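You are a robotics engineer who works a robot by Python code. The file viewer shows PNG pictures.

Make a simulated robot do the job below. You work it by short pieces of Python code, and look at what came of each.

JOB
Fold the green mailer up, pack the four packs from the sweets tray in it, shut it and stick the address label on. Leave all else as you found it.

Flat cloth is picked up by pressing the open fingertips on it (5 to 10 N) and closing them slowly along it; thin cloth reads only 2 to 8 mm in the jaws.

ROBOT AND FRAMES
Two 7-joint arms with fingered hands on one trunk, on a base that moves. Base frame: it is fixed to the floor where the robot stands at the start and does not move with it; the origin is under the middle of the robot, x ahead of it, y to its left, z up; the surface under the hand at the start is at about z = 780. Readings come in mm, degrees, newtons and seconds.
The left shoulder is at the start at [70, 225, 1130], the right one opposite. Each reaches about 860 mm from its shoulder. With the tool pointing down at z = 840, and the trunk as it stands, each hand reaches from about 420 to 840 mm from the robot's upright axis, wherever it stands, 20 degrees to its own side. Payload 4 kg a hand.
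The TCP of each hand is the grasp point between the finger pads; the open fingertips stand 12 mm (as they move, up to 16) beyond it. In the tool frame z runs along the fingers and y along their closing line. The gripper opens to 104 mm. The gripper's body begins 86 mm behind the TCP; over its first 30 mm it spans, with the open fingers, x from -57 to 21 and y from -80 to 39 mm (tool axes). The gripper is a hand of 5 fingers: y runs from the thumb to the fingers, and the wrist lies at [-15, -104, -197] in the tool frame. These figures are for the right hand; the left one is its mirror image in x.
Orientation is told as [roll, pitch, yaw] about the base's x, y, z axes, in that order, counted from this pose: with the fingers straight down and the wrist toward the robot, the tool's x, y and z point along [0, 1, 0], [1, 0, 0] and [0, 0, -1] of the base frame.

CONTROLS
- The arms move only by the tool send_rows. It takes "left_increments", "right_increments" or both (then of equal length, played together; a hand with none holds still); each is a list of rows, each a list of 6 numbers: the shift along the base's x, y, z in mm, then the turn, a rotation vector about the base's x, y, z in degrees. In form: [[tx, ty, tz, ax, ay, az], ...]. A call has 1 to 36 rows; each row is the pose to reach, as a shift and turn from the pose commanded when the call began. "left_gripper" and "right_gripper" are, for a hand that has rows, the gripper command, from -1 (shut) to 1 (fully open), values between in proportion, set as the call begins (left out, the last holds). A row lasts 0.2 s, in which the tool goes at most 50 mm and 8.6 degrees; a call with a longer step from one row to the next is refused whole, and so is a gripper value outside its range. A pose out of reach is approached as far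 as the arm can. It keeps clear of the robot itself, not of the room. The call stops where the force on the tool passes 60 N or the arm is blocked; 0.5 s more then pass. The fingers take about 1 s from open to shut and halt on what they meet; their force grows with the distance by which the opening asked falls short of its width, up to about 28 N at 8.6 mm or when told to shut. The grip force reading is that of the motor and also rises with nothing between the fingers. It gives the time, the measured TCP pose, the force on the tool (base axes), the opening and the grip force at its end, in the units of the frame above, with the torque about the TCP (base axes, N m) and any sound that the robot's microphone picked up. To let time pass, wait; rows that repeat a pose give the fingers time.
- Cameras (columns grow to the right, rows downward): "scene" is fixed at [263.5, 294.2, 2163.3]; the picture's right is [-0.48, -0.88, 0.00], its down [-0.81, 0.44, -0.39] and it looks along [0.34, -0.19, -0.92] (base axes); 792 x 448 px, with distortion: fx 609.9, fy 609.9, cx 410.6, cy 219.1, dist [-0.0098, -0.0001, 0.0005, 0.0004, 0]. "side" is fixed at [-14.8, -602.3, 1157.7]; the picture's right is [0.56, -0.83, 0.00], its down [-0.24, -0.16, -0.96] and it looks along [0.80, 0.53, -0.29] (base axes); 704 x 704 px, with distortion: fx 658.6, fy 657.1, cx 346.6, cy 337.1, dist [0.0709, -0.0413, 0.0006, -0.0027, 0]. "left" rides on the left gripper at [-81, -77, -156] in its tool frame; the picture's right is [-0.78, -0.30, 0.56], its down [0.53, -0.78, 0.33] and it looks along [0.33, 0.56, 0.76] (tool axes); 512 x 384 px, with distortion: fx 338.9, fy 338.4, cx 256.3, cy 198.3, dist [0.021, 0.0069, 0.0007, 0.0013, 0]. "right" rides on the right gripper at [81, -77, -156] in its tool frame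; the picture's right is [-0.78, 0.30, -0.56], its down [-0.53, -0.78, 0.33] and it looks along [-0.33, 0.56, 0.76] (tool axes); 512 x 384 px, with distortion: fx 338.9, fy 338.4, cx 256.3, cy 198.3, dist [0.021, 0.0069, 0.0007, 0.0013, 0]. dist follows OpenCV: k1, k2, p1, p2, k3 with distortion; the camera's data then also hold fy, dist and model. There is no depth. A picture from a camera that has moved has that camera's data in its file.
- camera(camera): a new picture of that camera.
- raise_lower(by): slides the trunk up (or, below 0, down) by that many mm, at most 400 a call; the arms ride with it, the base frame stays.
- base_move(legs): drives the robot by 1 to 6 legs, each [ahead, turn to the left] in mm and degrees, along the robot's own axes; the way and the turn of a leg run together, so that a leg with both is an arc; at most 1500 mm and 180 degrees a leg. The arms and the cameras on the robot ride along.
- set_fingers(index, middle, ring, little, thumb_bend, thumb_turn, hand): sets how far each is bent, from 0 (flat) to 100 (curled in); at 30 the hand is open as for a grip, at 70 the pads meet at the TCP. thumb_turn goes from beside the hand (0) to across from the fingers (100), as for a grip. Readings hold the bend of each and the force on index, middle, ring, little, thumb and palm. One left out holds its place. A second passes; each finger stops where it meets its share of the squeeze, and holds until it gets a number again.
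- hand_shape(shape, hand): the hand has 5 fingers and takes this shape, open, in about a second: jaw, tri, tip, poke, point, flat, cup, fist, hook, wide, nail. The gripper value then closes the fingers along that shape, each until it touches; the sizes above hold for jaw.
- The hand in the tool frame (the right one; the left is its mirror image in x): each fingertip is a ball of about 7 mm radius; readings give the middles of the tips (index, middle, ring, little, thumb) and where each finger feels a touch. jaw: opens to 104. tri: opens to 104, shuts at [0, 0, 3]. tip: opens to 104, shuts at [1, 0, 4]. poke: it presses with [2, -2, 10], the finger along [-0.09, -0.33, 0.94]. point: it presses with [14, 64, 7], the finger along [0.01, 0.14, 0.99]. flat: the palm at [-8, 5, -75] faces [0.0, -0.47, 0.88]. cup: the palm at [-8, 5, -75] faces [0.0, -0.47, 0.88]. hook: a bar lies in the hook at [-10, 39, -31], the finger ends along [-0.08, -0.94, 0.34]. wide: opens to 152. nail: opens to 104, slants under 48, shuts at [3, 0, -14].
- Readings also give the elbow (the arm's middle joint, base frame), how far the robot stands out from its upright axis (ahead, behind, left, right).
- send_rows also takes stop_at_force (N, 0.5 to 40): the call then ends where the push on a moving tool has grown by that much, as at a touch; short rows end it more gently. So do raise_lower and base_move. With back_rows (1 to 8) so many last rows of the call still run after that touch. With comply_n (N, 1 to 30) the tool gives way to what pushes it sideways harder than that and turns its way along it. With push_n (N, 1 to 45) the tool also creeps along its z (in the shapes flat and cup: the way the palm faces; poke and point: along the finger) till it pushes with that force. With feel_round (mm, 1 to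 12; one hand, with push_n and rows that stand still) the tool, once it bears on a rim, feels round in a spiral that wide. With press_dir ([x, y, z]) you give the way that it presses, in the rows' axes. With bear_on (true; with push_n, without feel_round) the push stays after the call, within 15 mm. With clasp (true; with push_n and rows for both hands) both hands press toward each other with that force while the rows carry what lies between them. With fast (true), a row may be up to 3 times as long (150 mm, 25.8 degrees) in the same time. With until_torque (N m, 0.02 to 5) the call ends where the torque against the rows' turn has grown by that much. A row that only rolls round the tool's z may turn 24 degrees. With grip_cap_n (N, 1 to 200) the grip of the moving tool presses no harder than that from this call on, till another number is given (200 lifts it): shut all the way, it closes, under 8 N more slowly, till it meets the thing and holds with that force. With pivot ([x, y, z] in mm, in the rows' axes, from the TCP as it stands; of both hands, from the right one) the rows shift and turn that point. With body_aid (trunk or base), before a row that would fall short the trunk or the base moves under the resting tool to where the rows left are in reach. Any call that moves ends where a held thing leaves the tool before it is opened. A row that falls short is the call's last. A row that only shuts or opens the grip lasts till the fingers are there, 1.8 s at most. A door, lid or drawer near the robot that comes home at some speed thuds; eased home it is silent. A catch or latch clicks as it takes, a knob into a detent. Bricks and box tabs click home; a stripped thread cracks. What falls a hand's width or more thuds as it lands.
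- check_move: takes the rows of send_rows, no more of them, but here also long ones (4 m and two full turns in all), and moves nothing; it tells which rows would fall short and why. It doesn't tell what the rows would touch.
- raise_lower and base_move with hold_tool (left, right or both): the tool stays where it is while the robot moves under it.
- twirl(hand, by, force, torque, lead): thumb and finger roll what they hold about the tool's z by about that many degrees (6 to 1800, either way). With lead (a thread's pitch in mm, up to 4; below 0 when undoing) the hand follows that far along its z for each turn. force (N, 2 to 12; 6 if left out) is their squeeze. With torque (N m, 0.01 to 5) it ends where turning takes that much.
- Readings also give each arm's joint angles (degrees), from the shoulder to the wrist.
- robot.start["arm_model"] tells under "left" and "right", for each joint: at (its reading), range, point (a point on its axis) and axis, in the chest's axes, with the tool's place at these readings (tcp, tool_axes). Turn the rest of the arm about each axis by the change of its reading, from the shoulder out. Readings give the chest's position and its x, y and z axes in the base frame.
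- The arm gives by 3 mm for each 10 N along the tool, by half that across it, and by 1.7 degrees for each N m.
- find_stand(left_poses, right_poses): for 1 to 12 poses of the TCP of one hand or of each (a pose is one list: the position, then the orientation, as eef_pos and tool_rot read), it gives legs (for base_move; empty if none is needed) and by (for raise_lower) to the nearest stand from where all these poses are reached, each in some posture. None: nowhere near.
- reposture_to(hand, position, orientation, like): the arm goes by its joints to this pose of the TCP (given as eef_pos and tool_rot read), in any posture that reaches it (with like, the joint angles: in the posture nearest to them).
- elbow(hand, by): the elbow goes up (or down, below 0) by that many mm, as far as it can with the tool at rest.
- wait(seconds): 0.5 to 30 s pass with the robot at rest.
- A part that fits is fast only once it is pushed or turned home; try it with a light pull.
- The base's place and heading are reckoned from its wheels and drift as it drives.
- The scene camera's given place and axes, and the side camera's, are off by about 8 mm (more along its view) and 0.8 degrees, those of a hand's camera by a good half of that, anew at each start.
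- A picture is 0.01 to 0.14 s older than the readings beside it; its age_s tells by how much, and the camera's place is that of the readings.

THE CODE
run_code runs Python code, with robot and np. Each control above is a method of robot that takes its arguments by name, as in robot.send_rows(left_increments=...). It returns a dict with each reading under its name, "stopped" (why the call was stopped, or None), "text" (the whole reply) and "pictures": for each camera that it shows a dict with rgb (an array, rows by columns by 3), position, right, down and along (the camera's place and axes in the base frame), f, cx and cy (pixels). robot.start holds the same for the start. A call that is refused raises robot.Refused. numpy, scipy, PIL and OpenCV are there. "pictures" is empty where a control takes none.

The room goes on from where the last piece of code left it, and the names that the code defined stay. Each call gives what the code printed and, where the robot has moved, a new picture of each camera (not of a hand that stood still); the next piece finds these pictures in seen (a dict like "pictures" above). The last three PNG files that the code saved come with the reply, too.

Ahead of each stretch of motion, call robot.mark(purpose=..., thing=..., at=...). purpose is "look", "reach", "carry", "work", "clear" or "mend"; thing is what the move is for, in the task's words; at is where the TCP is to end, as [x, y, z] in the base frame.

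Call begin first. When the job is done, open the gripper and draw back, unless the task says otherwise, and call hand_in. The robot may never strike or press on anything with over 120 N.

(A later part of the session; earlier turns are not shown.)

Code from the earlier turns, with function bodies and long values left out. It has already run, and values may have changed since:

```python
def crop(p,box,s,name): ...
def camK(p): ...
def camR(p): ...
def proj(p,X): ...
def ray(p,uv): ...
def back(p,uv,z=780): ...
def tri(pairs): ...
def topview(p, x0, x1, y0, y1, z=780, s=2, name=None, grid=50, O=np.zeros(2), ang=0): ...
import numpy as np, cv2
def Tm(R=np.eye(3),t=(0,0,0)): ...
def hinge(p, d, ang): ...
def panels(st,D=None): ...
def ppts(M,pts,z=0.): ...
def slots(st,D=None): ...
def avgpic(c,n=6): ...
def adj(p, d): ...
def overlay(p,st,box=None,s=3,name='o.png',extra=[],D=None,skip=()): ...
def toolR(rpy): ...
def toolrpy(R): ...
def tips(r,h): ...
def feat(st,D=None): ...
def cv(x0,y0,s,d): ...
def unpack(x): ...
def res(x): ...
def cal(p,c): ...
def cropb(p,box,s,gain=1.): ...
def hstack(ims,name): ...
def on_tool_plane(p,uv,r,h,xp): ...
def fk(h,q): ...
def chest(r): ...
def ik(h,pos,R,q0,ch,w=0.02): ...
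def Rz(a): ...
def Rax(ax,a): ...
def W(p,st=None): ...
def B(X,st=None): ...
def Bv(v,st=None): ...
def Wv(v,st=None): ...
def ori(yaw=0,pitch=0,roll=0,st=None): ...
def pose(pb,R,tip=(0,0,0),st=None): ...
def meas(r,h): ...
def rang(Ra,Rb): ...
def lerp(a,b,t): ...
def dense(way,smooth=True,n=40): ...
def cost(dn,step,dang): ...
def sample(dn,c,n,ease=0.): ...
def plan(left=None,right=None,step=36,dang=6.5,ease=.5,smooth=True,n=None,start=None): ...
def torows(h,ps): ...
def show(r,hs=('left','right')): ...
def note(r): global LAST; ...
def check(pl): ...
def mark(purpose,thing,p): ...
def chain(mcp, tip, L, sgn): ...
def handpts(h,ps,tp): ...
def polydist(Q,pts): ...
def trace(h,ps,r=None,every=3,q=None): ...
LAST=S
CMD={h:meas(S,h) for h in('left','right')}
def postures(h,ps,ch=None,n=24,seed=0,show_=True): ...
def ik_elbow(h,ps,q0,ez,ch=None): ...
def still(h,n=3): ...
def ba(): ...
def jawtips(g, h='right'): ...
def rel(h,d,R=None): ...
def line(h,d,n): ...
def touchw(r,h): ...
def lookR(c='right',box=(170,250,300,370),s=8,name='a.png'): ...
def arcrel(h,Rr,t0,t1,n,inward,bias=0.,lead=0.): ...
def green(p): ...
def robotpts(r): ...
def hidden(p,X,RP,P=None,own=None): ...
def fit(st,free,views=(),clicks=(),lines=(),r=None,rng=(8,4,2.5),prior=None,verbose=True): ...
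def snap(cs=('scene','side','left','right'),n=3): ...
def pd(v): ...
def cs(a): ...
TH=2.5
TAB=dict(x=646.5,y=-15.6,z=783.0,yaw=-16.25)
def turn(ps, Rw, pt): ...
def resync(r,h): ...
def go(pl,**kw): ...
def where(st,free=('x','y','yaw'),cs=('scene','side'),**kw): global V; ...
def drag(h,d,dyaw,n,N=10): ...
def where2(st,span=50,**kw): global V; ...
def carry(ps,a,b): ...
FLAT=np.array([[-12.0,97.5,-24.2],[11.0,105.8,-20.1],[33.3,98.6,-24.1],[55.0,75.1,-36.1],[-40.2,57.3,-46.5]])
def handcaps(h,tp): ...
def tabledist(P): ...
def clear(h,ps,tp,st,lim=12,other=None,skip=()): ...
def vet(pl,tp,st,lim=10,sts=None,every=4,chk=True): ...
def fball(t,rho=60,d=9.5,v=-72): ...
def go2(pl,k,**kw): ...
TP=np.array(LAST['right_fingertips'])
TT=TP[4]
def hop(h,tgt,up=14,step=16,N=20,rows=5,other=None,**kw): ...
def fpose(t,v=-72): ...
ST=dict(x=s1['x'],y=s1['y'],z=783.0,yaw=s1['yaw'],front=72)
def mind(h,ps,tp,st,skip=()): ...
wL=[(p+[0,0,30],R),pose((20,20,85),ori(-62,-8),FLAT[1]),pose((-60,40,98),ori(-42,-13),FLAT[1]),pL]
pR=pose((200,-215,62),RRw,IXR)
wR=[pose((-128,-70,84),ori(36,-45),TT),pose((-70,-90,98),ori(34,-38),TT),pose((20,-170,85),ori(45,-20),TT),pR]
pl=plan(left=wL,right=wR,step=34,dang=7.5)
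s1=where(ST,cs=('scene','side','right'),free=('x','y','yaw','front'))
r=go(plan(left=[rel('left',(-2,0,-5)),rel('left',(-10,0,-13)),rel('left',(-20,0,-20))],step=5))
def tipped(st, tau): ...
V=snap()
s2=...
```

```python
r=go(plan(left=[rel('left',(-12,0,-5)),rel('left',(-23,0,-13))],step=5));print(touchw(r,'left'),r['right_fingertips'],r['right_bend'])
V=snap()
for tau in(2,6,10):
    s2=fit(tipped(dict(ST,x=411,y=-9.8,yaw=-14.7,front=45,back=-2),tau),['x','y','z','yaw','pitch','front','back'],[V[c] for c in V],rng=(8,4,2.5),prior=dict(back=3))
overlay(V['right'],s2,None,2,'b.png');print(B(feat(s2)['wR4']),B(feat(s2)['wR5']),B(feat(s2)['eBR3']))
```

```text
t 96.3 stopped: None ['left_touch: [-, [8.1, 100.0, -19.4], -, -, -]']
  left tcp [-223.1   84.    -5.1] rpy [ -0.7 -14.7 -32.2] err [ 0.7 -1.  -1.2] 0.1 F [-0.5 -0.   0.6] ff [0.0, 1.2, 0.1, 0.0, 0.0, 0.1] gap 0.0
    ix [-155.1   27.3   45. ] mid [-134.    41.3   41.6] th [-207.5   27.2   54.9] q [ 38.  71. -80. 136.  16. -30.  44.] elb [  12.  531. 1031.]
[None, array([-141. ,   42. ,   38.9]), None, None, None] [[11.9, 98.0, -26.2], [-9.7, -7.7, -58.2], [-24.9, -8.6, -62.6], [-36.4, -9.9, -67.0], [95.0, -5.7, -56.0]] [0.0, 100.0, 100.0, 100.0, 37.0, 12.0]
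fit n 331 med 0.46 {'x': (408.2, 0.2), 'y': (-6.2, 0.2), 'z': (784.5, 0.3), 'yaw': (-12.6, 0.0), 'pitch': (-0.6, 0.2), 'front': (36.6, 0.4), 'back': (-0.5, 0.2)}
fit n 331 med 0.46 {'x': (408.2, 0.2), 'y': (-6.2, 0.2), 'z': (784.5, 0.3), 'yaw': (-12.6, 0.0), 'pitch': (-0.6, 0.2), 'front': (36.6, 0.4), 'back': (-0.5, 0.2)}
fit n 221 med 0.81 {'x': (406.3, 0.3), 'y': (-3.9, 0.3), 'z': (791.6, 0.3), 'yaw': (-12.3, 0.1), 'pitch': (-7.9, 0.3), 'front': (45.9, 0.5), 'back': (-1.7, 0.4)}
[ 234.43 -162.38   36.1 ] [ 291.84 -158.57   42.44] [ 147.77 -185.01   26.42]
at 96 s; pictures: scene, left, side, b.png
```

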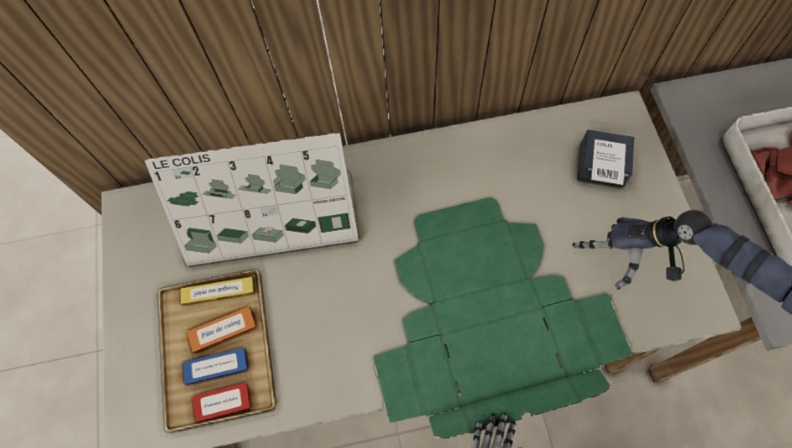

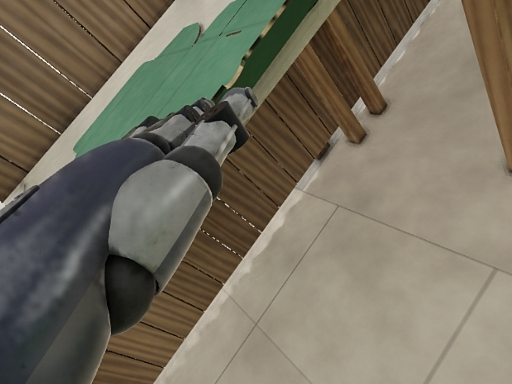

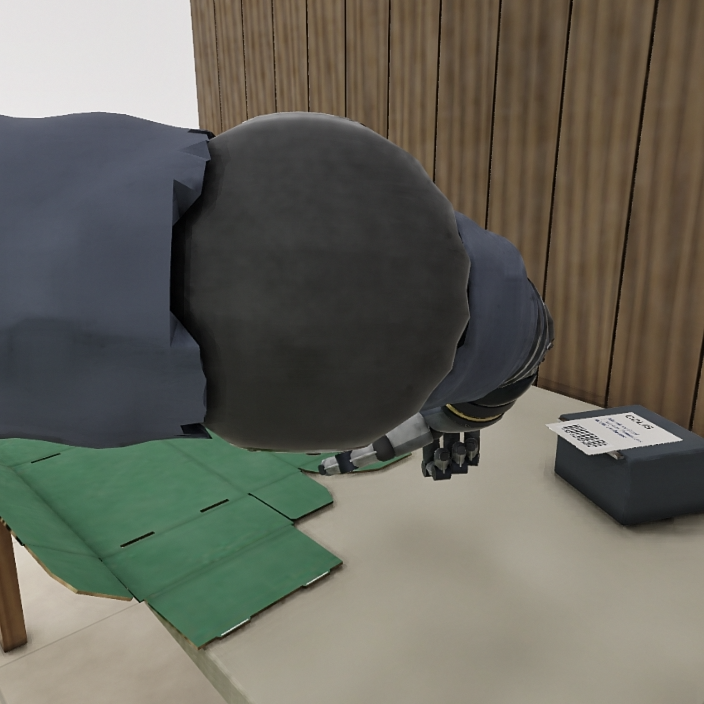

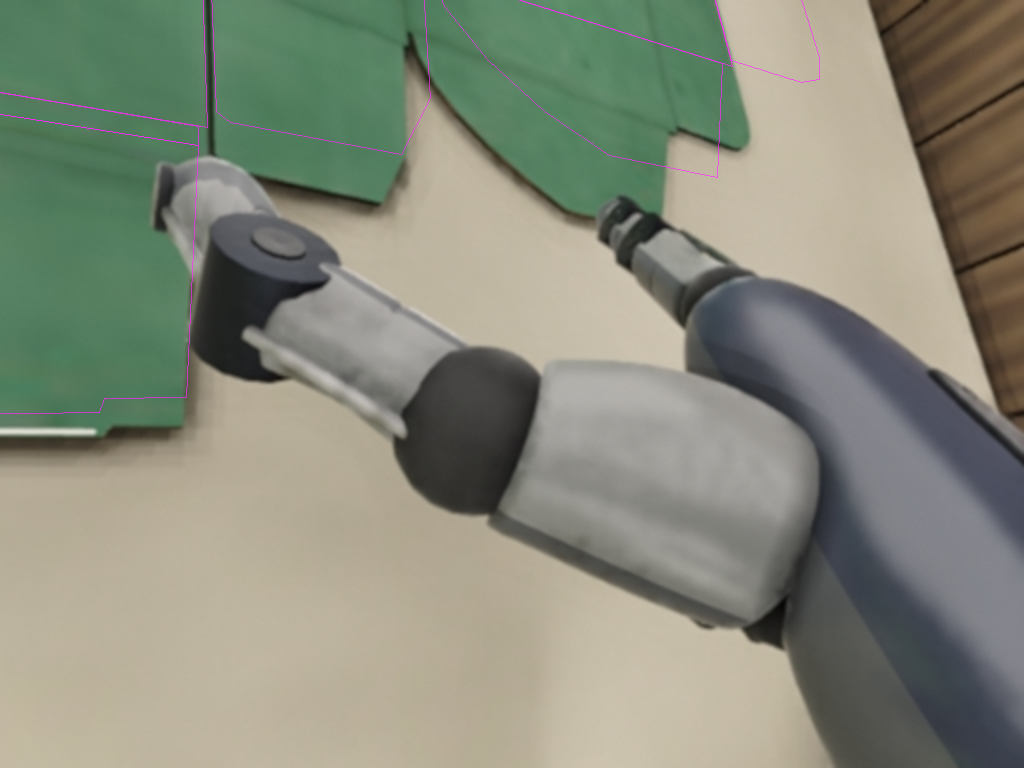

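```python
s2=fit(dict(ST,x=408.2,y=-6.2,yaw=-12.6,front=37),['x','y','yaw','front'],[V[c] for c in V],rng=(4,2.5))
ST.update(x=s2['x'],y=s2['y'],yaw=s2['yaw'],front=71)
RLp=ori(0,-17);pL=pose((-118,-8,112),RLp)
wL=[rel('left',(14,0,22)),pose((-105,25,112),ori(-18,-12),FLAT[1]),pL]
pl=plan(left=wL,step=22);print(len(pl['left']))
q=vet(pl,dict(left=FLAT,right=LAST['right_fingertips']),ST,every=3,chk=False)
trace('left',[pose((-98,-8,48),RLp),pose((-85,-8,158),RLp)],q=q['left'],every=1)
print(robot.check_move(left_increments=torows('left',pl['left']+[pose((-98,-8,48),RLp),pose((-85,-8,158),RLp)]))['text'][:300])
```

```text
fit n 329 med 0.64 {'x': (409.2, 0.2), 'y': (-5.6, 0.2), 'yaw': (-12.6, 0.0), 'front': (35.5, 0.2)}
11
0 l:ring-front:7
1 l:ring-front:-4
2 l:mid-front:4
left 0 [ 41.  71. -81. 136.  20. -31.  42.] 0.0 0.0 elb [  16.  531. 1036.] wr [138. 258. 953.]
left 3 [ 39.  62. -71. 144.  21. -54.  50.] 5.9 1.5 elb [  43.  509. 1002.] wr [ 128.  210. 1001.]
left 6 [ 18.  22. -46. 144.   4. -96.  34.] 10.7 2.2 elb [ 39. 335. 838.] wr [ 120.  115. 1042.]
left 9 [  23.   13.  -49.  138.   -7. -100.   38.] 0.0 0.0 elb [ 68. 285. 835.] wr [ 134.   72. 1052.]
left 10 [  24.   11.  -50.  136.   -9. -100.   38.] 0.0 0.0 elb [ 75. 274. 837.] wr [ 142.   62. 1053.]
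left 0 [ 19.  15. -52. 128. -11. -86.  42.] 0.0 0.0 elb [ 47. 298. 829.] wr [161.  57. 989.]
left 1 [  33.    6.  -45.  132.   -3. -106.   36.] 0.0 0.0 elb [122. 248. 862.] wr [ 174.   54. 1099.]
left hand would fall short: row 4, 5, 6, 7, 8, 9 (row 4: joint 4 at its end (1 is at the shoulder); short by 12.0 mm and 3.0 degrees; another posture of the arm reaches the last pose; with body_aid the robot looks for a place from which the rows are in reach)
left fingertips at the last pose, as now
at 96 s; pictures: scene, side
```

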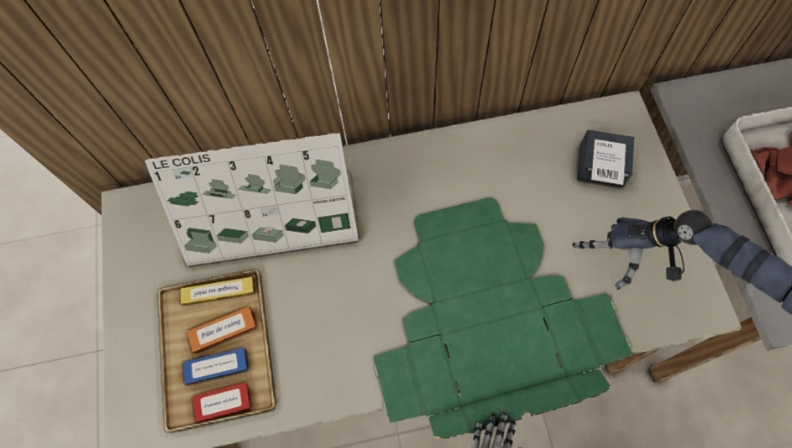

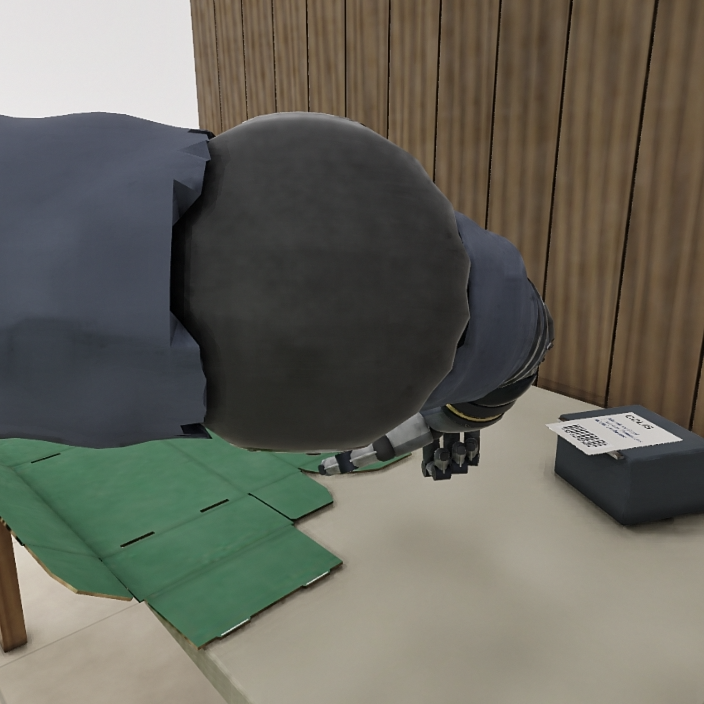

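```python
RLp=ori(-3,-14);pL=pose((-108,-8,112),RLp)
wL=[pose((-118,42,66),ori(-35,-15),FLAT[1]),pose((-80,30,98),ori(-30,-14),FLAT[1]),pose((-35,5,135),ori(-15,-14),FLAT[1]),pL]
pl=plan(left=wL,step=22);print(len(pl['left']))
q=vet(pl,dict(left=FLAT,right=LAST['right_fingertips']),ST,every=3,chk=False)
c=robot.check_move(left_increments=torows('left',pl['left']))['text'];print(c[:200])
if c.startswith('every'):
    mark('mend','green mailer',pL[0])
    r=go(pl)
    r=note(robot.hand_shape(shape='jaw',hand='left'));print(r['left_fingertips'])
    V=snap();s2=fit(dict(ST,front=62),['x','y','yaw','front'],[V[c] for c in V],rng=(20,10,4,2.5));overlay(V['left'],s2,None,2,'b.png')
```

```text
11
0 l:ring-front:9
1 l:ring-front:-2
2 l:mid-front:-1
left 0 [ 40.  71. -80. 137.  18. -32.  43.] 0.0 0.0 elb [  15.  530. 1034.] wr [133. 255. 953.]
left 3 [ 47.  64. -77. 139.  25. -44.  45.] 0.0 0.0 elb [  51.  514. 1023.] wr [154. 222. 993.]
left 6 [ 51.  48. -74. 139.  21. -70.  57.] 0.0 0.0 elb [117. 456. 985.] wr [ 159.  152. 1029.]
left 9 [ 54.  30. -73. 135.  17. -92.  67.] 0.0 0.0 elb [173. 377. 964.] wr [ 161.   80. 1056.]
left 10 [ 55.  27. -73. 133.  16. -96.  69.] 0.0 0.0 elb [182. 359. 962.] wr [ 162.   65. 1061.]
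every row is in reach
left fingertips at the last pose, as now bent (base frame): [[385.0, -26.0, 943.0], [401.0, -6.0, 940.0], [397.0, 18.0, 940.0], [379.0, 46.0, 947.0], [335.0, -41.0, 953.0]]
t 99.0 stopped: None []
  left tcp [-107.9   -7.1  110.9] rpy [ -0.2 -14.1  -2.7] err [ 0.1  0.9 -1.1] 0.4 F [-0.4  0.7  1.4] ff [0.1, 0.1, 0.1, 0.1, 0.0, 0.1] gap 0.0
    ix [-20.3 -23.1 159.9] mid [ -9.4  -0.7 154.6] th [-65.6 -49.2 170.1] q [ 56.  27. -73. 134.  16. -96.  70.] elb [181. 360. 960.]
[[-5.6, 61.6, 1.4], [11.0, 59.7, 3.5], [27.7, 67.0, -1.2], [44.8, 60.1, -21.6], [-9.5, -54.0, 3.9]]
fit n 374 med 0.52 {'x': (409.0, 0.2), 'y': (-5.6, 0.2), 'yaw': (-12.7, 0.0), 'front': (53.7, 0.1)}
at 100 s; pictures: scene, left, side, b.png
```

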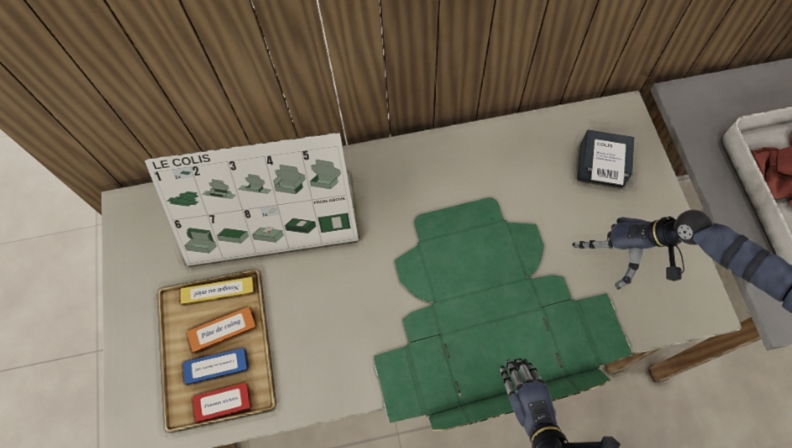

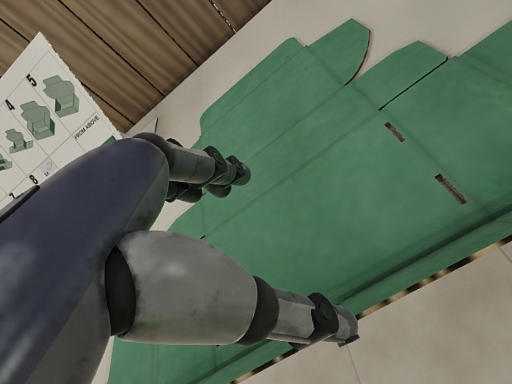

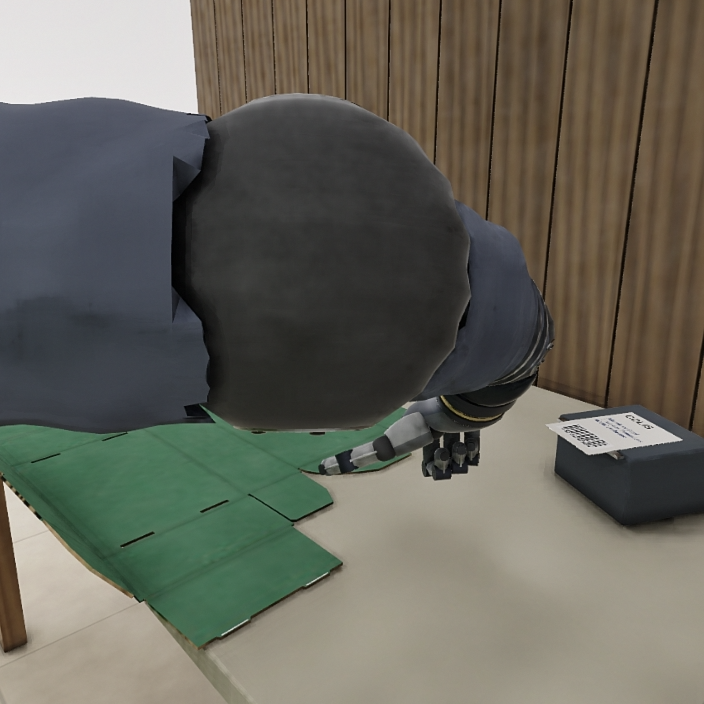

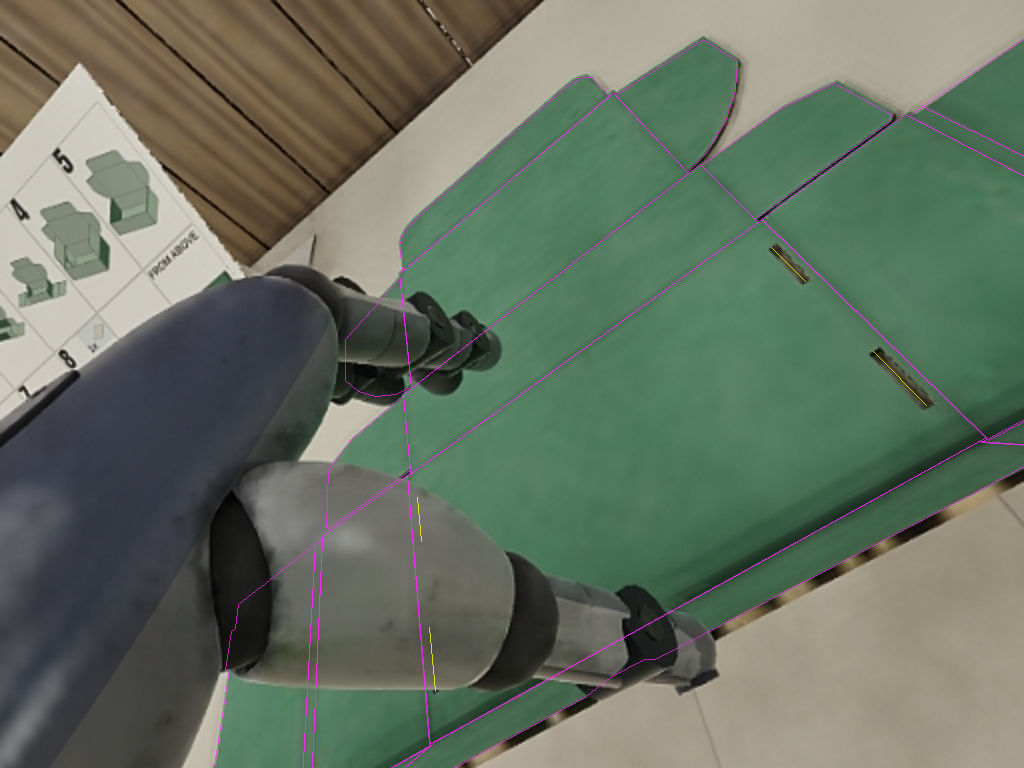

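```python
ST.update(x=s2['x'],y=s2['y'],yaw=s2['yaw'],front=54)
r=note(robot.set_fingers(hand='right',thumb_bend=100))
RLp=ori(0,-32);pL=pose((-81.6-52*cs(55)[0]-1,-8,52*cs(55)[1]-.7),RLp)
mark('reach','green mailer',pL[0])
r=go(plan(left=[pL],step=15),left_gripper=0.1)
r=go(still('left',1),left_gripper=-1,grip_cap_n=20);print(touchw(r,'left'),r['left_grasp_force'],r['left_fingertips']);print(r['right_fingertips'],r['right_bend'])
V=snap();s2=fit(dict(ST,front=58),['x','y','yaw','front'],[V[c] for c in V],rng=(8,4,2.5))
```

```text
t 103.2 stopped: None []
  left tcp [-111.7   -8.5   39.2] rpy [ -0.1 -32.1   0.1] err [ 0.7 -0.5 -2.7] 0.1 F [-0.4 -0.1  0.1] ff [0.0, 0.0, 0.1, 0.1, 0.1, 0.1] gap 56.4
    ix [-79.8 -14.4  54.7] mid [-79.3   3.   55.8] th [-140.7   -8.2   17.2] q [ 44.  31. -91. 130. -25. -86.  82.] elb [134. 377. 918.]
t 105.9 stopped: None ['left_touch: [[-6.7, 0.1, 4.4], [10.6, 0.6, 4.1], [28.1, 0.3, -0.2], -, [0.4, -2.8, 2.6]]']
  left tcp [-111.3   -8.5   39.4] rpy [ -0.1 -32.   -0. ] err [ 1.1 -0.5 -2.5] 0.1 F [-0.6 -1.1  0.1] ff [7.3, 3.5, 1.8, 0.0, 12.4, 0.0] gap 1.3
    ix [-104.4  -15.7   39.3] mid [-104.9    2.7   38.8] th [-117.2   -8.9   32.8] q [ 44.  31. -91. 130. -24. -86.  82.] elb [134. 377. 918.]
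[array([-108.9,  -15.2,   35.7]), array([-108.6,    2.1,   36.2]), array([-111.1,   19.6,   39.7]), None, array([-112.3,   -8.1,   35.7])] 20.2 [[-7.2, 5.8, 3.8], [11.2, 5.1, 3.9], [27.9, 5.6, 0.2], [43.3, 42.0, -12.5], [-0.4, -8.5, 2.5]]
[[11.9, 98.0, -26.2], [-9.7, -7.7, -58.2], [-24.9, -8.6, -62.6], [-36.4, -9.9, -67.0], [23.2, 35.8, -35.9]] [0.0, 100.0, 100.0, 100.0, 100.0, 81.0]
fit n 379 med 0.53 {'x': (406.2, 0.2), 'y': (-5.0, 0.2), 'yaw': (-12.6, 0.0), 'front': (55.7, 0.2)}
at 106 s; pictures: scene, right, left, side
```

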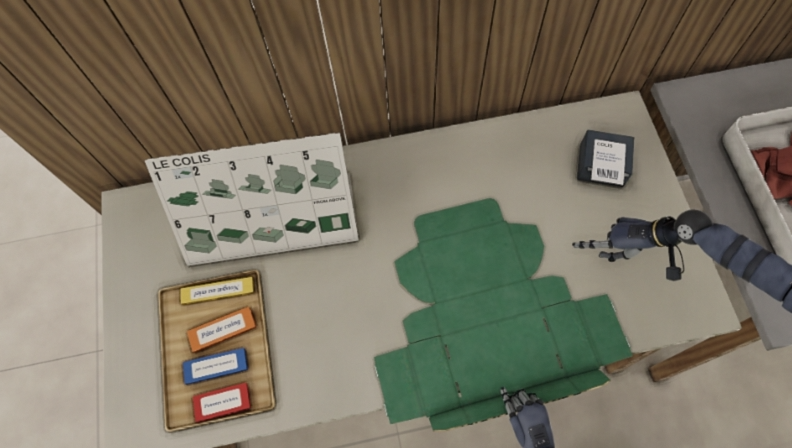

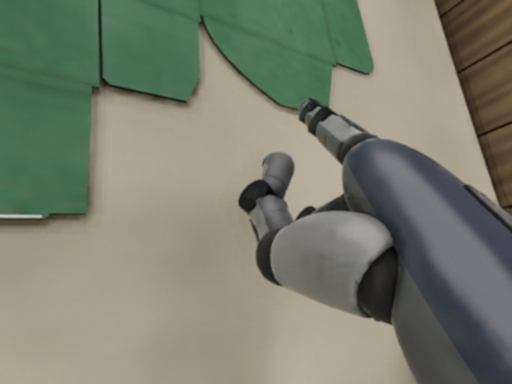

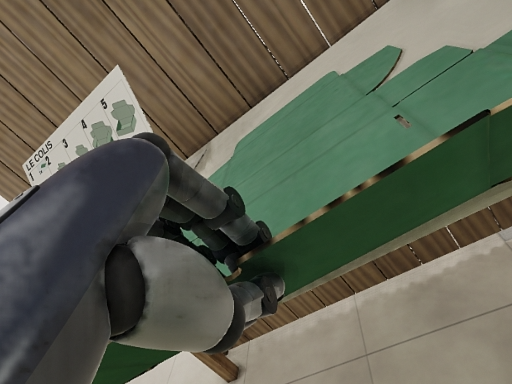

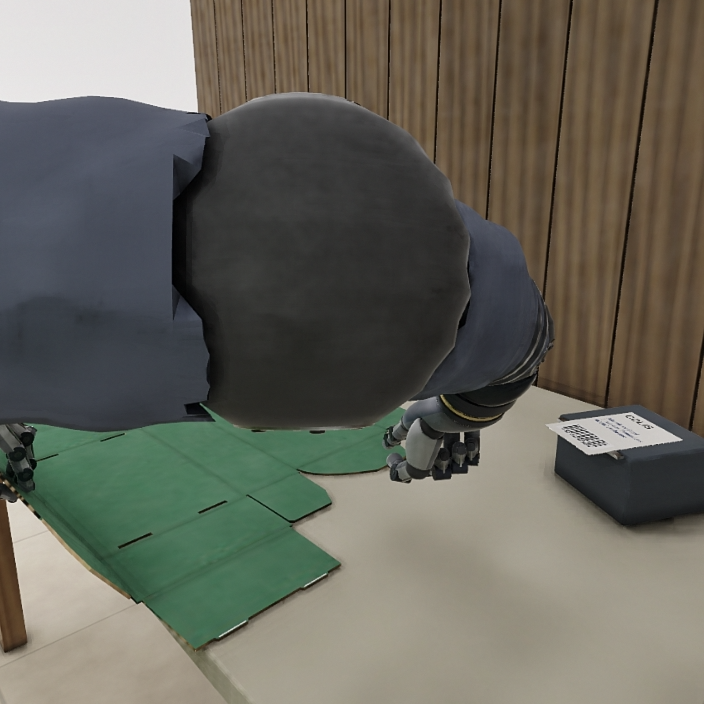

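```python
ST.update(x=s2['x'],y=s2['y'],yaw=s2['yaw'],front=56)
resync(LAST,'left')
ST3=dict(x=398.3,y=-5.8,z=783.,yaw=-15.8,front=56)
def raised(st,tau):
    c,s=cs(tau);P=W((391-391*c,0,391*s),st);return dict(st,x=P[0],y=P[1],z=P[2],pitch=tau)
def held(ps,a,b,k='front'):
    M=panels(b)[k][0]@np.linalg.inv(panels(a)[k][0]);return (M[:3,:3]@ps[0]+M[:3,3],M[:3,:3]@ps[1])
def mixst(a,b,t): return {k:a.get(k,0)+(b.get(k,0)-a.get(k,0))*t for k in set(a)|set(b)}
G0=(CMD['left'],dict(ST))
wL=[held(G0[0],G0[1],raised(mixst(ST,ST3,min(1,t*1.1)),13*t)) for t in(.25,.5,.75,1)]
mark('carry','green mailer',wL[-1][0])
pl=plan(left=wL,step=13,ease=.6);trace('left',pl['left'],every=4)
r=go(pl);print(r['left_grasp_force'])
V=snap();s2=fit(dict(raised(ST3,13),back=2,lid=2),['x','y','z','yaw','pitch','roll','front','back','lid'],[V[c] for c in V],rng=(14,8,4,2.5),prior=dict(back=4,lid=4))
F_=feat(s2);print([B(F_[k],ST3).round() for k in('wR4','wR5','wR2','eBR3','iR10','tuck3')]);overlay(V['right'],s2,None,2,'b.png');
```

```text
left 0 [ 45.  31. -90. 130. -22. -87.  82.] 0.0 0.0 elb [138. 378. 921.] wr [115.  68. 943.]
left 4 [ 52.  30. -82. 135.  -5. -92.  75.] 0.0 0.0 elb [164. 374. 947.] wr [ 132.   71. 1012.]
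left 8 [ 59.  28. -73. 136.  14. -97.  70.] 0.0 0.0 elb [191. 362. 978.] wr [ 156.   70. 1078.]
left 9 [ 60.  27. -72. 135.  16. -97.  70.] 0.0 0.0 elb [194. 360. 982.] wr [ 160.   69. 1086.]
t 108.4 stopped: None ['left_touch: [[-2.3, 1.4, 3.2], [11.1, 0.1, 3.3], [26.9, -0.5, -0.9], -, [0.2, -2.8, 2.2]]']
  left tcp [-95.8  -7.  150.2] rpy [  0.  -19.1  -3.2] err [-1.1 -1.1 -0.6] 0.2 F [ 0.4  0.4 -1.1] ff [10.6, 4.8, 2.1, 0.1, 17.6, 0.0] gap 1.5
    ix [-90.8  -9.7 148.9] mid [-89.8   5.  149.4] th [-101.5   -6.   146.6] q [ 59.  27. -71. 135.  16. -98.  69.] elb [194. 356. 979.]
20.4
fit n 336 med 0.37 {'x': (405.2, 0.2), 'y': (-0.9, 0.2), 'z': (866.1, 0.4), 'yaw': (-12.2, 0.0), 'pitch': (14.5, 0.1), 'roll': (-0.3, 0.1), 'front': (58.7, 0.3), 'back': (1.4, 0.4), 'lid': (2.0, 0.4)}
[array([ 240., -161.,   33.]), array([ 297., -157.,   22.]), array([ 190., -132.,   42.]), array([ 155., -183.,   50.]), array([  97., -272.,   66.]), array([391., -58.,   1.])]
at 108 s; pictures: scene, left, side, b.png
```

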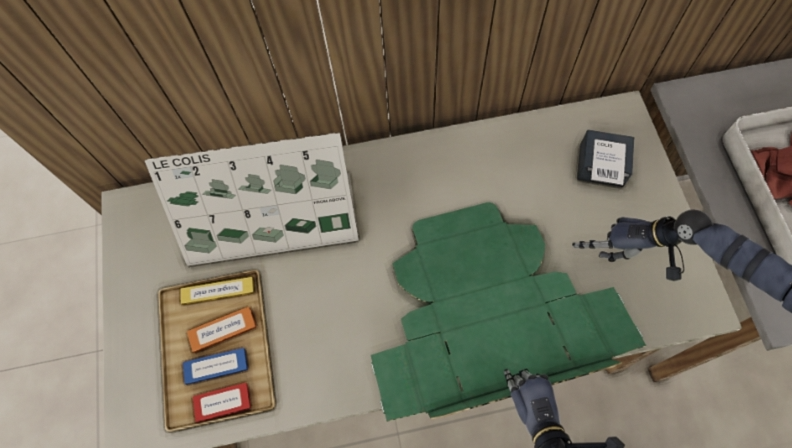

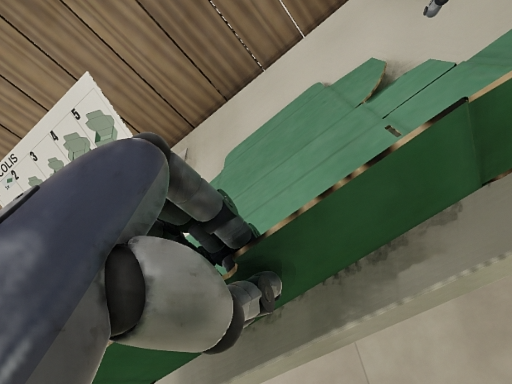

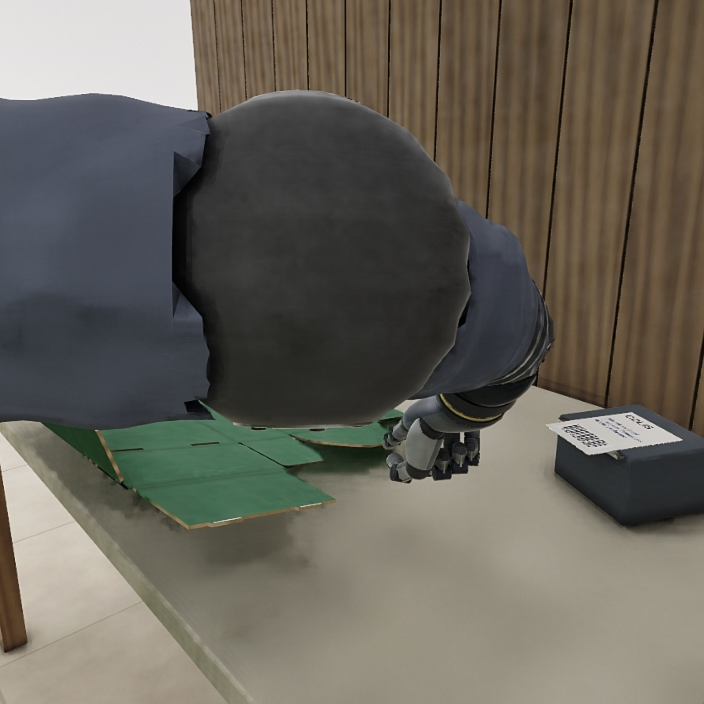

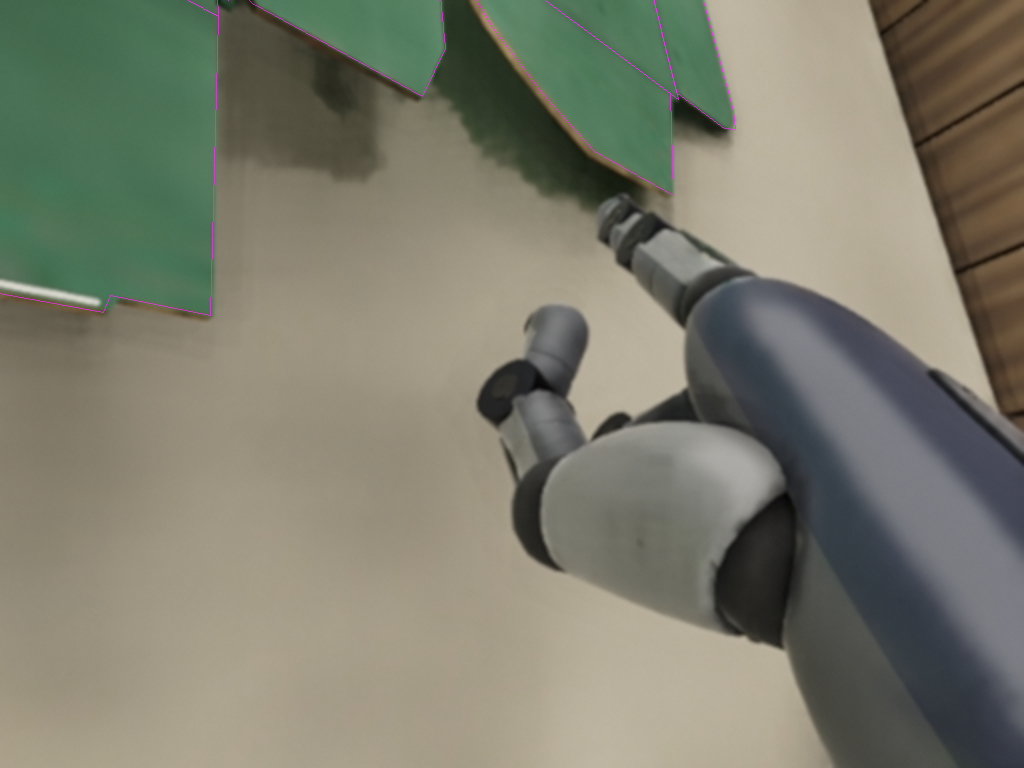

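```python
PT=np.array(LAST['right_fingertips']);IXR=PT[0].copy()
F_=feat(s2);far=(F_['tuck3']+F_['tuck4'])/2;print(B(far,ST3),B(far,TAB))
ST4=dict(ST3);c=far-Wv((390,0,0),ST3);ST4.update(x=c[0],y=c[1]);print(ST4,B(c,TAB))
def lidpt(t,rho,v,d=10.5): return (81.6+rho*cs(t)[0]+d*cs(t)[1],v,rho*cs(t)[1]-d*cs(t)[0])
SW=[(20,128,-135,74,-10,0),(32,133,-112,80,-30,0),(45,135,-100,90,-38,0),(60,135,-98,100,-38,0),(75,135,-98,106,-32,0),(90,135,-98,108,-24,0),(105,135,-98,108,-14,0),(120,135,-98,106,-4,0),(137,135,-98,102,8,0)]
hold=pose((-8,88,3),ori(-70,-8,st=ST4),FLAT[1],ST4)
sw=[pose(lidpt(t,rho,v),ori(y,p,ro,st=ST4),IXR,ST4) for t,rho,v,y,p,ro in SW]
for s,ps in zip(SW,sw): print(s[0],clear('right',ps,PT,dict(ST4,back=s[0],front=70),other=('left',hold,FLAT)))
trace('right',sw,every=2)
ins=pose((207,-146,7),ori(72,3,st=ST4),IXR,ST4);pre=pose((195,-190,9),ori(70,3,st=ST4),IXR,ST4)
sq=dict(s2,yaw=-15.8);c2=far+Rz(-15.8-s2['yaw'])@(np.array([s2['x'],s2['y'],s2['z']])-far);sq.update(x=c2[0],y=c2[1])
print(clear('right',pre,PT,s2),clear('right',pre,PT,sq),clear('right',ins,PT,sq))
```

```text
[385.15  30.8    0.86] [143.87 -26.22   0.86]
{'x': np.float64(402.0210138029306), 'y': np.float64(25.156056890971158), 'z': 783.0, 'yaw': -15.8, 'front': 56} [-246.12  -29.28    0.86]
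20 ['ixM-wR:-9']
32 ['ix-lid:-1', 'ixM-wR:-9']
45 ['ixM-lid:-4', 'ixP-wR:-9']
60 ['ixM-lid:-1', 'ixP-wR:-1']
75 ['ix-lid:1', 'ixM-wR:2']
90 ['ix-lid:1', 'ixM-wR:4']
105 ['ix-lid:1', 'ixM-wR:6']
120 ['ix-lid:1', 'ixM-wR:8']
137 ['ix-lid:1', 'ix-wR:11']
right 0 [ 74.  42. -95.  57. 136. -42. -70.] 0.0 0.0 elb [ 179. -430. 1056.] wr [ 465. -370.  950.]
right 2 [  65.   18.  -72.    8.  154.  -80. -110.] 1.8 0.8 elb [ 225. -307. 1002.] wr [ 502. -382.  883.]
right 4 [  71.   23.  -78.   21.  148.  -87. -105.] 0.0 0.0 elb [ 227. -333. 1031.] wr [ 525. -366.  948.]
right 6 [ 78.  43. -86.  68. 134. -67. -81.] 0.0 0.0 elb [ 180. -435. 1076.] wr [ 466. -321. 1033.]
right 8 [ 90.  49. -98.  97. 109. -60. -45.] 0.0 0.0 elb [ 162. -461. 1125.] wr [ 381. -245. 1080.]
['ix-table:4'] ['ix-table:4'] ['ixM-wR:-7', 'ix-table:2']
at 108 s; pictures: none, as the robot has not moved
```

```python
SW=[(20,120,-135,72,-8,0),(32,118,-115,76,-24,0),(45,116,-102,82,-30,0),(60,116,-98,90,-30,0),(75,118,-98,98,-26,0),(90,122,-98,104,-20,0),(105,128,-98,106,-12,0),(120,132,-98,105,-3,0),(137,135,-98,102,8,0)]
sw=[pose(lidpt(t,rho,v),ori(y,p,ro,st=ST4),IXR,ST4) for t,rho,v,y,p,ro in SW]
for s,ps in zip(SW,sw): print(s[0],clear('right',ps,PT,dict(ST4,back=s[0],front=70),other=('left',hold,FLAT)),end=';')
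print();trace('right',sw,every=2)
p,R=CMD['left'];pl_=far+Rz(-15.8-s2['yaw'])@(p-far)
pre=pose((190,-186,9),ori(70,3,st=ST4),IXR,ST4)
mark('reach','green mailer',pre[0])
r=go(plan(left=[(pl_,R)],right=[pre],step=13))
V=snap();s2=fit(sq,['x','y','z','yaw','pitch','roll','front','back','lid'],[V[c] for c in V],rng=(14,8,4,2.5),prior=dict(back=4,lid=4))
F_=feat(s2);print([B(F_[k],ST4).round() for k in('wR4','wR3','wR2','eBR3','iR10','tuck3','tuck4','base0','base3')]);overlay(V['right'],s2,None,2,'b.png');
```

```text
20 ['ixM-wR:-8'];32 ['th-eBR:10', 'ix-lid:0', 'ixM-wR:-9'];45 ['th-eBR:9', 'ixM-lid:-6', 'ixM-wR:-9'];60 ['ixM-lid:-4', 'ixP-wR:-10'];75 ['ixM-lid:-1', 'ixP-wR:-2'];90 ['ix-lid:1', 'ixM-wR:3'];105 ['ix-lid:1', 'ixM-wR:5'];120 ['ix-lid:1', 'ixM-wR:8'];137 ['ix-lid:1', 'ix-wR:11'];
right 0 [ 76.  44. -99.  63. 132. -38. -63.] 0.0 0.0 elb [ 174. -439. 1067.] wr [ 453. -360.  955.]
right 2 [ 61.  39. -77.  53. 150. -50. -94.] 0.0 0.0 elb [ 168. -418. 1004.] wr [ 458. -369.  904.]
right 4 [ 69.  38. -81.  51. 146. -65. -93.] 0.0 0.0 elb [ 187. -410. 1034.] wr [ 485. -361.  959.]
right 6 [ 79.  44. -89.  71. 133. -64. -79.] 0.0 0.0 elb [ 178. -440. 1083.] wr [ 459. -319. 1035.]
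right 8 [  91.   49. -100.   97.  110.  -59.  -45.] 0.0 0.0 elb [ 163. -460. 1130.] wr [ 381. -245. 1080.]
t 110.2 stopped: None ['left_touch: [[-2.3, 0.1, 2.8], [11.7, 0.1, 2.9], [26.7, -0.1, -1.7], -, [1.8, -3.2, 2.1]]']
  left tcp [-94.7  24.2 151.6] rpy [ -0.1 -19.2  -3.2] err [-0.2 -0.   0.8] 0.2 F [ 0.9 -0.3 -0.6] ff [10.5, 5.0, 2.2, 0.0, 17.6, 0.0] gap 1.8
    ix [-89.9  21.1 149.9] mid [-88.8  36.2 150.8] th [-101.5   25.1  147.5] q [ 58.  33. -69. 138.  18. -94.  68.] elb [177. 390. 983.]
  right tcp [ 142.4 -264.3  -10.7] rpy [ 0.1  3.  66.4] err [ 2.1 -0.5  1.3] 0.4 F [ 0.2 -0.7 -0.4] ff [0.0, 0.0, 0.0, 0.0, 0.0, 0.0] gap 49.0
    ix [ 171.3 -168.6   10.4] mid [ 149.5 -272.5   47.8] th [ 136.3 -220.5   23.3] q [  82.   47. -107.   66.  123.  -42.  -52.] elb [ 167. -452. 1093.]
fit n 320 med 0.41 {'x': (409.2, 0.2), 'y': (24.8, 0.2), 'z': (866.3, 0.4), 'yaw': (-14.6, 0.1), 'pitch': (14.4, 0.1), 'roll': (-0.7, 0.1), 'front': (59.2, 0.3), 'back': (1.2, 0.5), 'lid': (2.3, 0.5)}
[array([ 235., -176.,   34.]), array([ 208., -162.,   39.]), array([ 186., -144.,   43.]), array([ 149., -194.,   52.]), array([  87., -281.,   68.]), array([390., -79.,   3.]), array([386.,  98.,   1.]), array([ -69., -125.,  105.]), array([-75., 125., 102.])]
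at 110 s; pictures: scene, right, left, side, b.png
```

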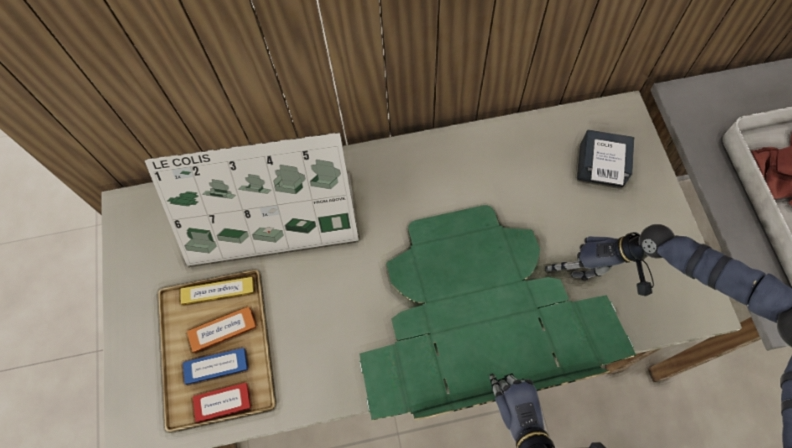

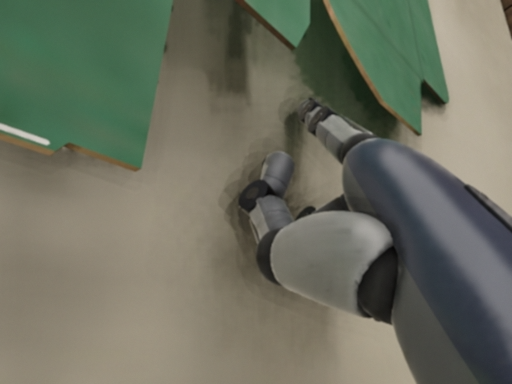

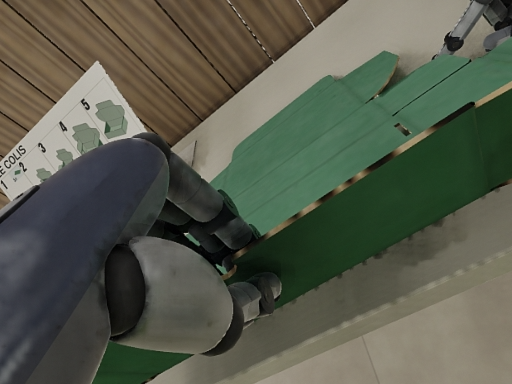

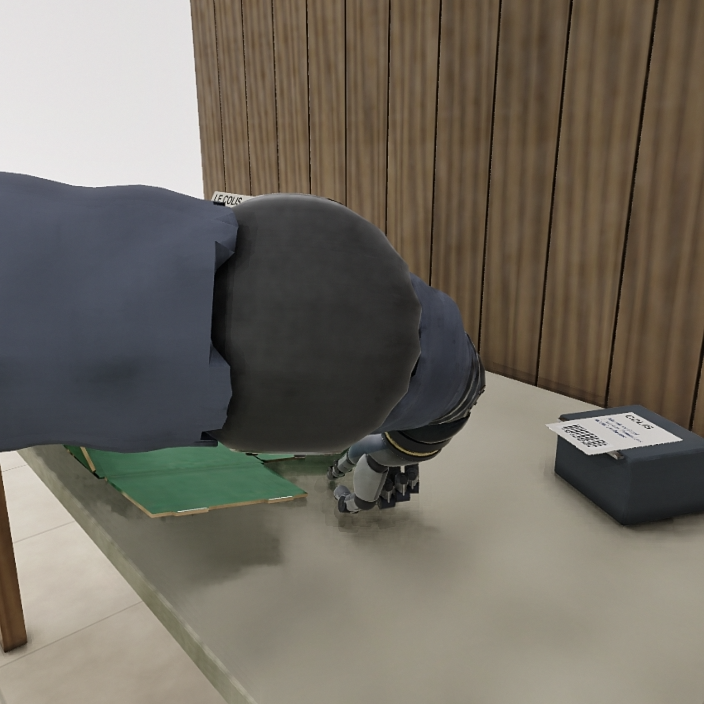

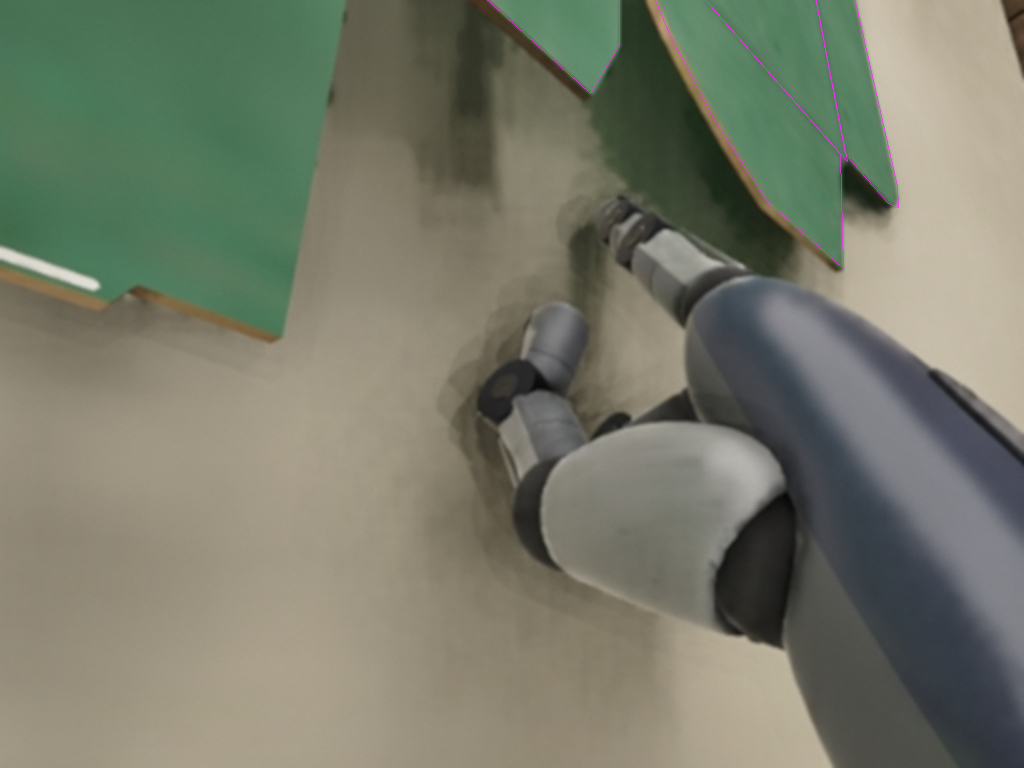

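```python
ST=dict(ST4,front=60)
resync(LAST,'left');G0=(CMD['left'],dict(s2))
def tipped(st,tau,ue=-47.):
    c,s=cs(tau);P=W((ue,0,-TH),st)+Wv((-ue*c-TH*s,0,-ue*s+TH*c),st)
    return dict(st,x=P[0],y=P[1],z=P[2],pitch=-tau)
end=dict(tipped(dict(ST4,yaw=-15.8),11),front=67,back=-1,lid=-1,roll=0)
ins=pose((210,-138,7),ori(72,3),IXR)
mark('work','green mailer',ins[0])
r=go(plan(right=[ins],step=14));print(touchw(r,'right'))
pe=held(G0[0],G0[1],end);pe=(pe[0]+[0,0,1],pe[1])
wR=[pose((208,-130,20),ori(73,-6),IXR),pose((203,-115,40),ori(75,-21),IXR)]
pl=plan(left=[pe],right=wR,step=12,ease=.7);print(B(pe[0]),toolrpy(pe[1]),clear('right',wR[-1],PT,end))
mark('carry','green mailer',pe[0])
r=go(pl);print(touchw(r,'right'))
V=snap();s2=fit(end,['x','y','z','yaw','pitch','roll','front','back','lid','wR'],[V[c] for c in V],rng=(14,8,4,2.5),prior=dict(back=4,lid=4,wR=6))
F_=feat(s2);print([B(F_[k]).round() for k in('wR4','wR3','base0','base1','base2','base3')]);overlay(V['right'],s2,None,2,'b.png');
```

```text
t 111.6 stopped: None ['left_touch: [[-6.0, 0.0, 3.9], [11.2, 0.3, 3.1], [26.7, -1.6, -0.7], -, [0.4, -3.5, 1.8]]']
  right tcp [ 191.  -236.2  -13.5] rpy [ 0.   2.9 71.8] err [ 0.3 -0.1  0.5] 0.2 F [0.3 0.1 0.5] ff [0.2, 0.1, 0.1, 0.0, 0.1, 0.0] gap 49.0
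    ix [ 210.7 -138.2    7.7] mid [ 198.7 -243.7   45. ] th [ 180.7 -193.2   20.5] q [  80.   38. -104.   56.  124.  -45.  -54.] elb [ 197. -414. 1081.]
None
[-107.32   -9.34   36.43] [  1.22 -36.81 -17.67] ['ix-lid:-4', 'ix-wR:-7']
t 114.5 stopped: None ['left_touch: [[-9.0, 2.0, 4.1], [11.4, -0.7, 2.8], -, -, [0.4, -2.6, 2.0]]', 'right_touch: [[10.0, 86.3, -45.8], -, -, -, -]']
  left tcp [-107.8   -9.3   37.6] rpy [  1.2 -36.6  -1.7] err [-0.5  0.1  1.2] 0.3 F [-1.1  0.5  0. ] ff [12.4, 5.5, 0.3, 0.0, 18.3, 0.0] gap 0.4
    ix [-101.   -17.5   37.7] mid [-102.4    2.6   38.4] th [-112.    -9.3   31.5] q [ 37.  41. -88. 132. -34. -74.  82.] elb [ 87. 428. 919.]
  right tcp [ 194.5 -197.9  -19. ] rpy [  0.2 -21.   74.6] err [ 1.3 -0.5  0.6] 0.4 F [-0.6  0.3 -0.3] ff [0.6, 0.1, 0.0, 0.1, 0.0, 0.1] gap 47.7
    ix [ 208.2 -117.6   36.9] mid [ 196.6 -227.5   32.5] th [ 177.7 -172.    27.4] q [ 64.  40. -83.  53. 143. -42. -83.] elb [ 172. -419. 1016.]
[array([ 202.1, -133.4,   54.7]), None, None, None, None]
fit n 372 med 0.5 {'x': (402.1, 0.2), 'y': (30.3, 0.2), 'z': (795.9, 0.3), 'yaw': (-9.7, 0.0), 'pitch': (-12.6, 0.1), 'roll': (-2.8, 0.1), 'front': (68.0, 0.3), 'back': (-0.4, 0.4), 'lid': (1.2, 0.3), 'wR': (1.9, 0.3)}
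[array([ 238., -152.,   74.]), array([ 210., -141.,   66.]), array([ -68., -128.,    1.]), array([  90., -111.,   37.]), array([ 66., 138.,  25.]), array([-92., 121., -11.])]
at 114 s; pictures: scene, right, left, side, b.png
```

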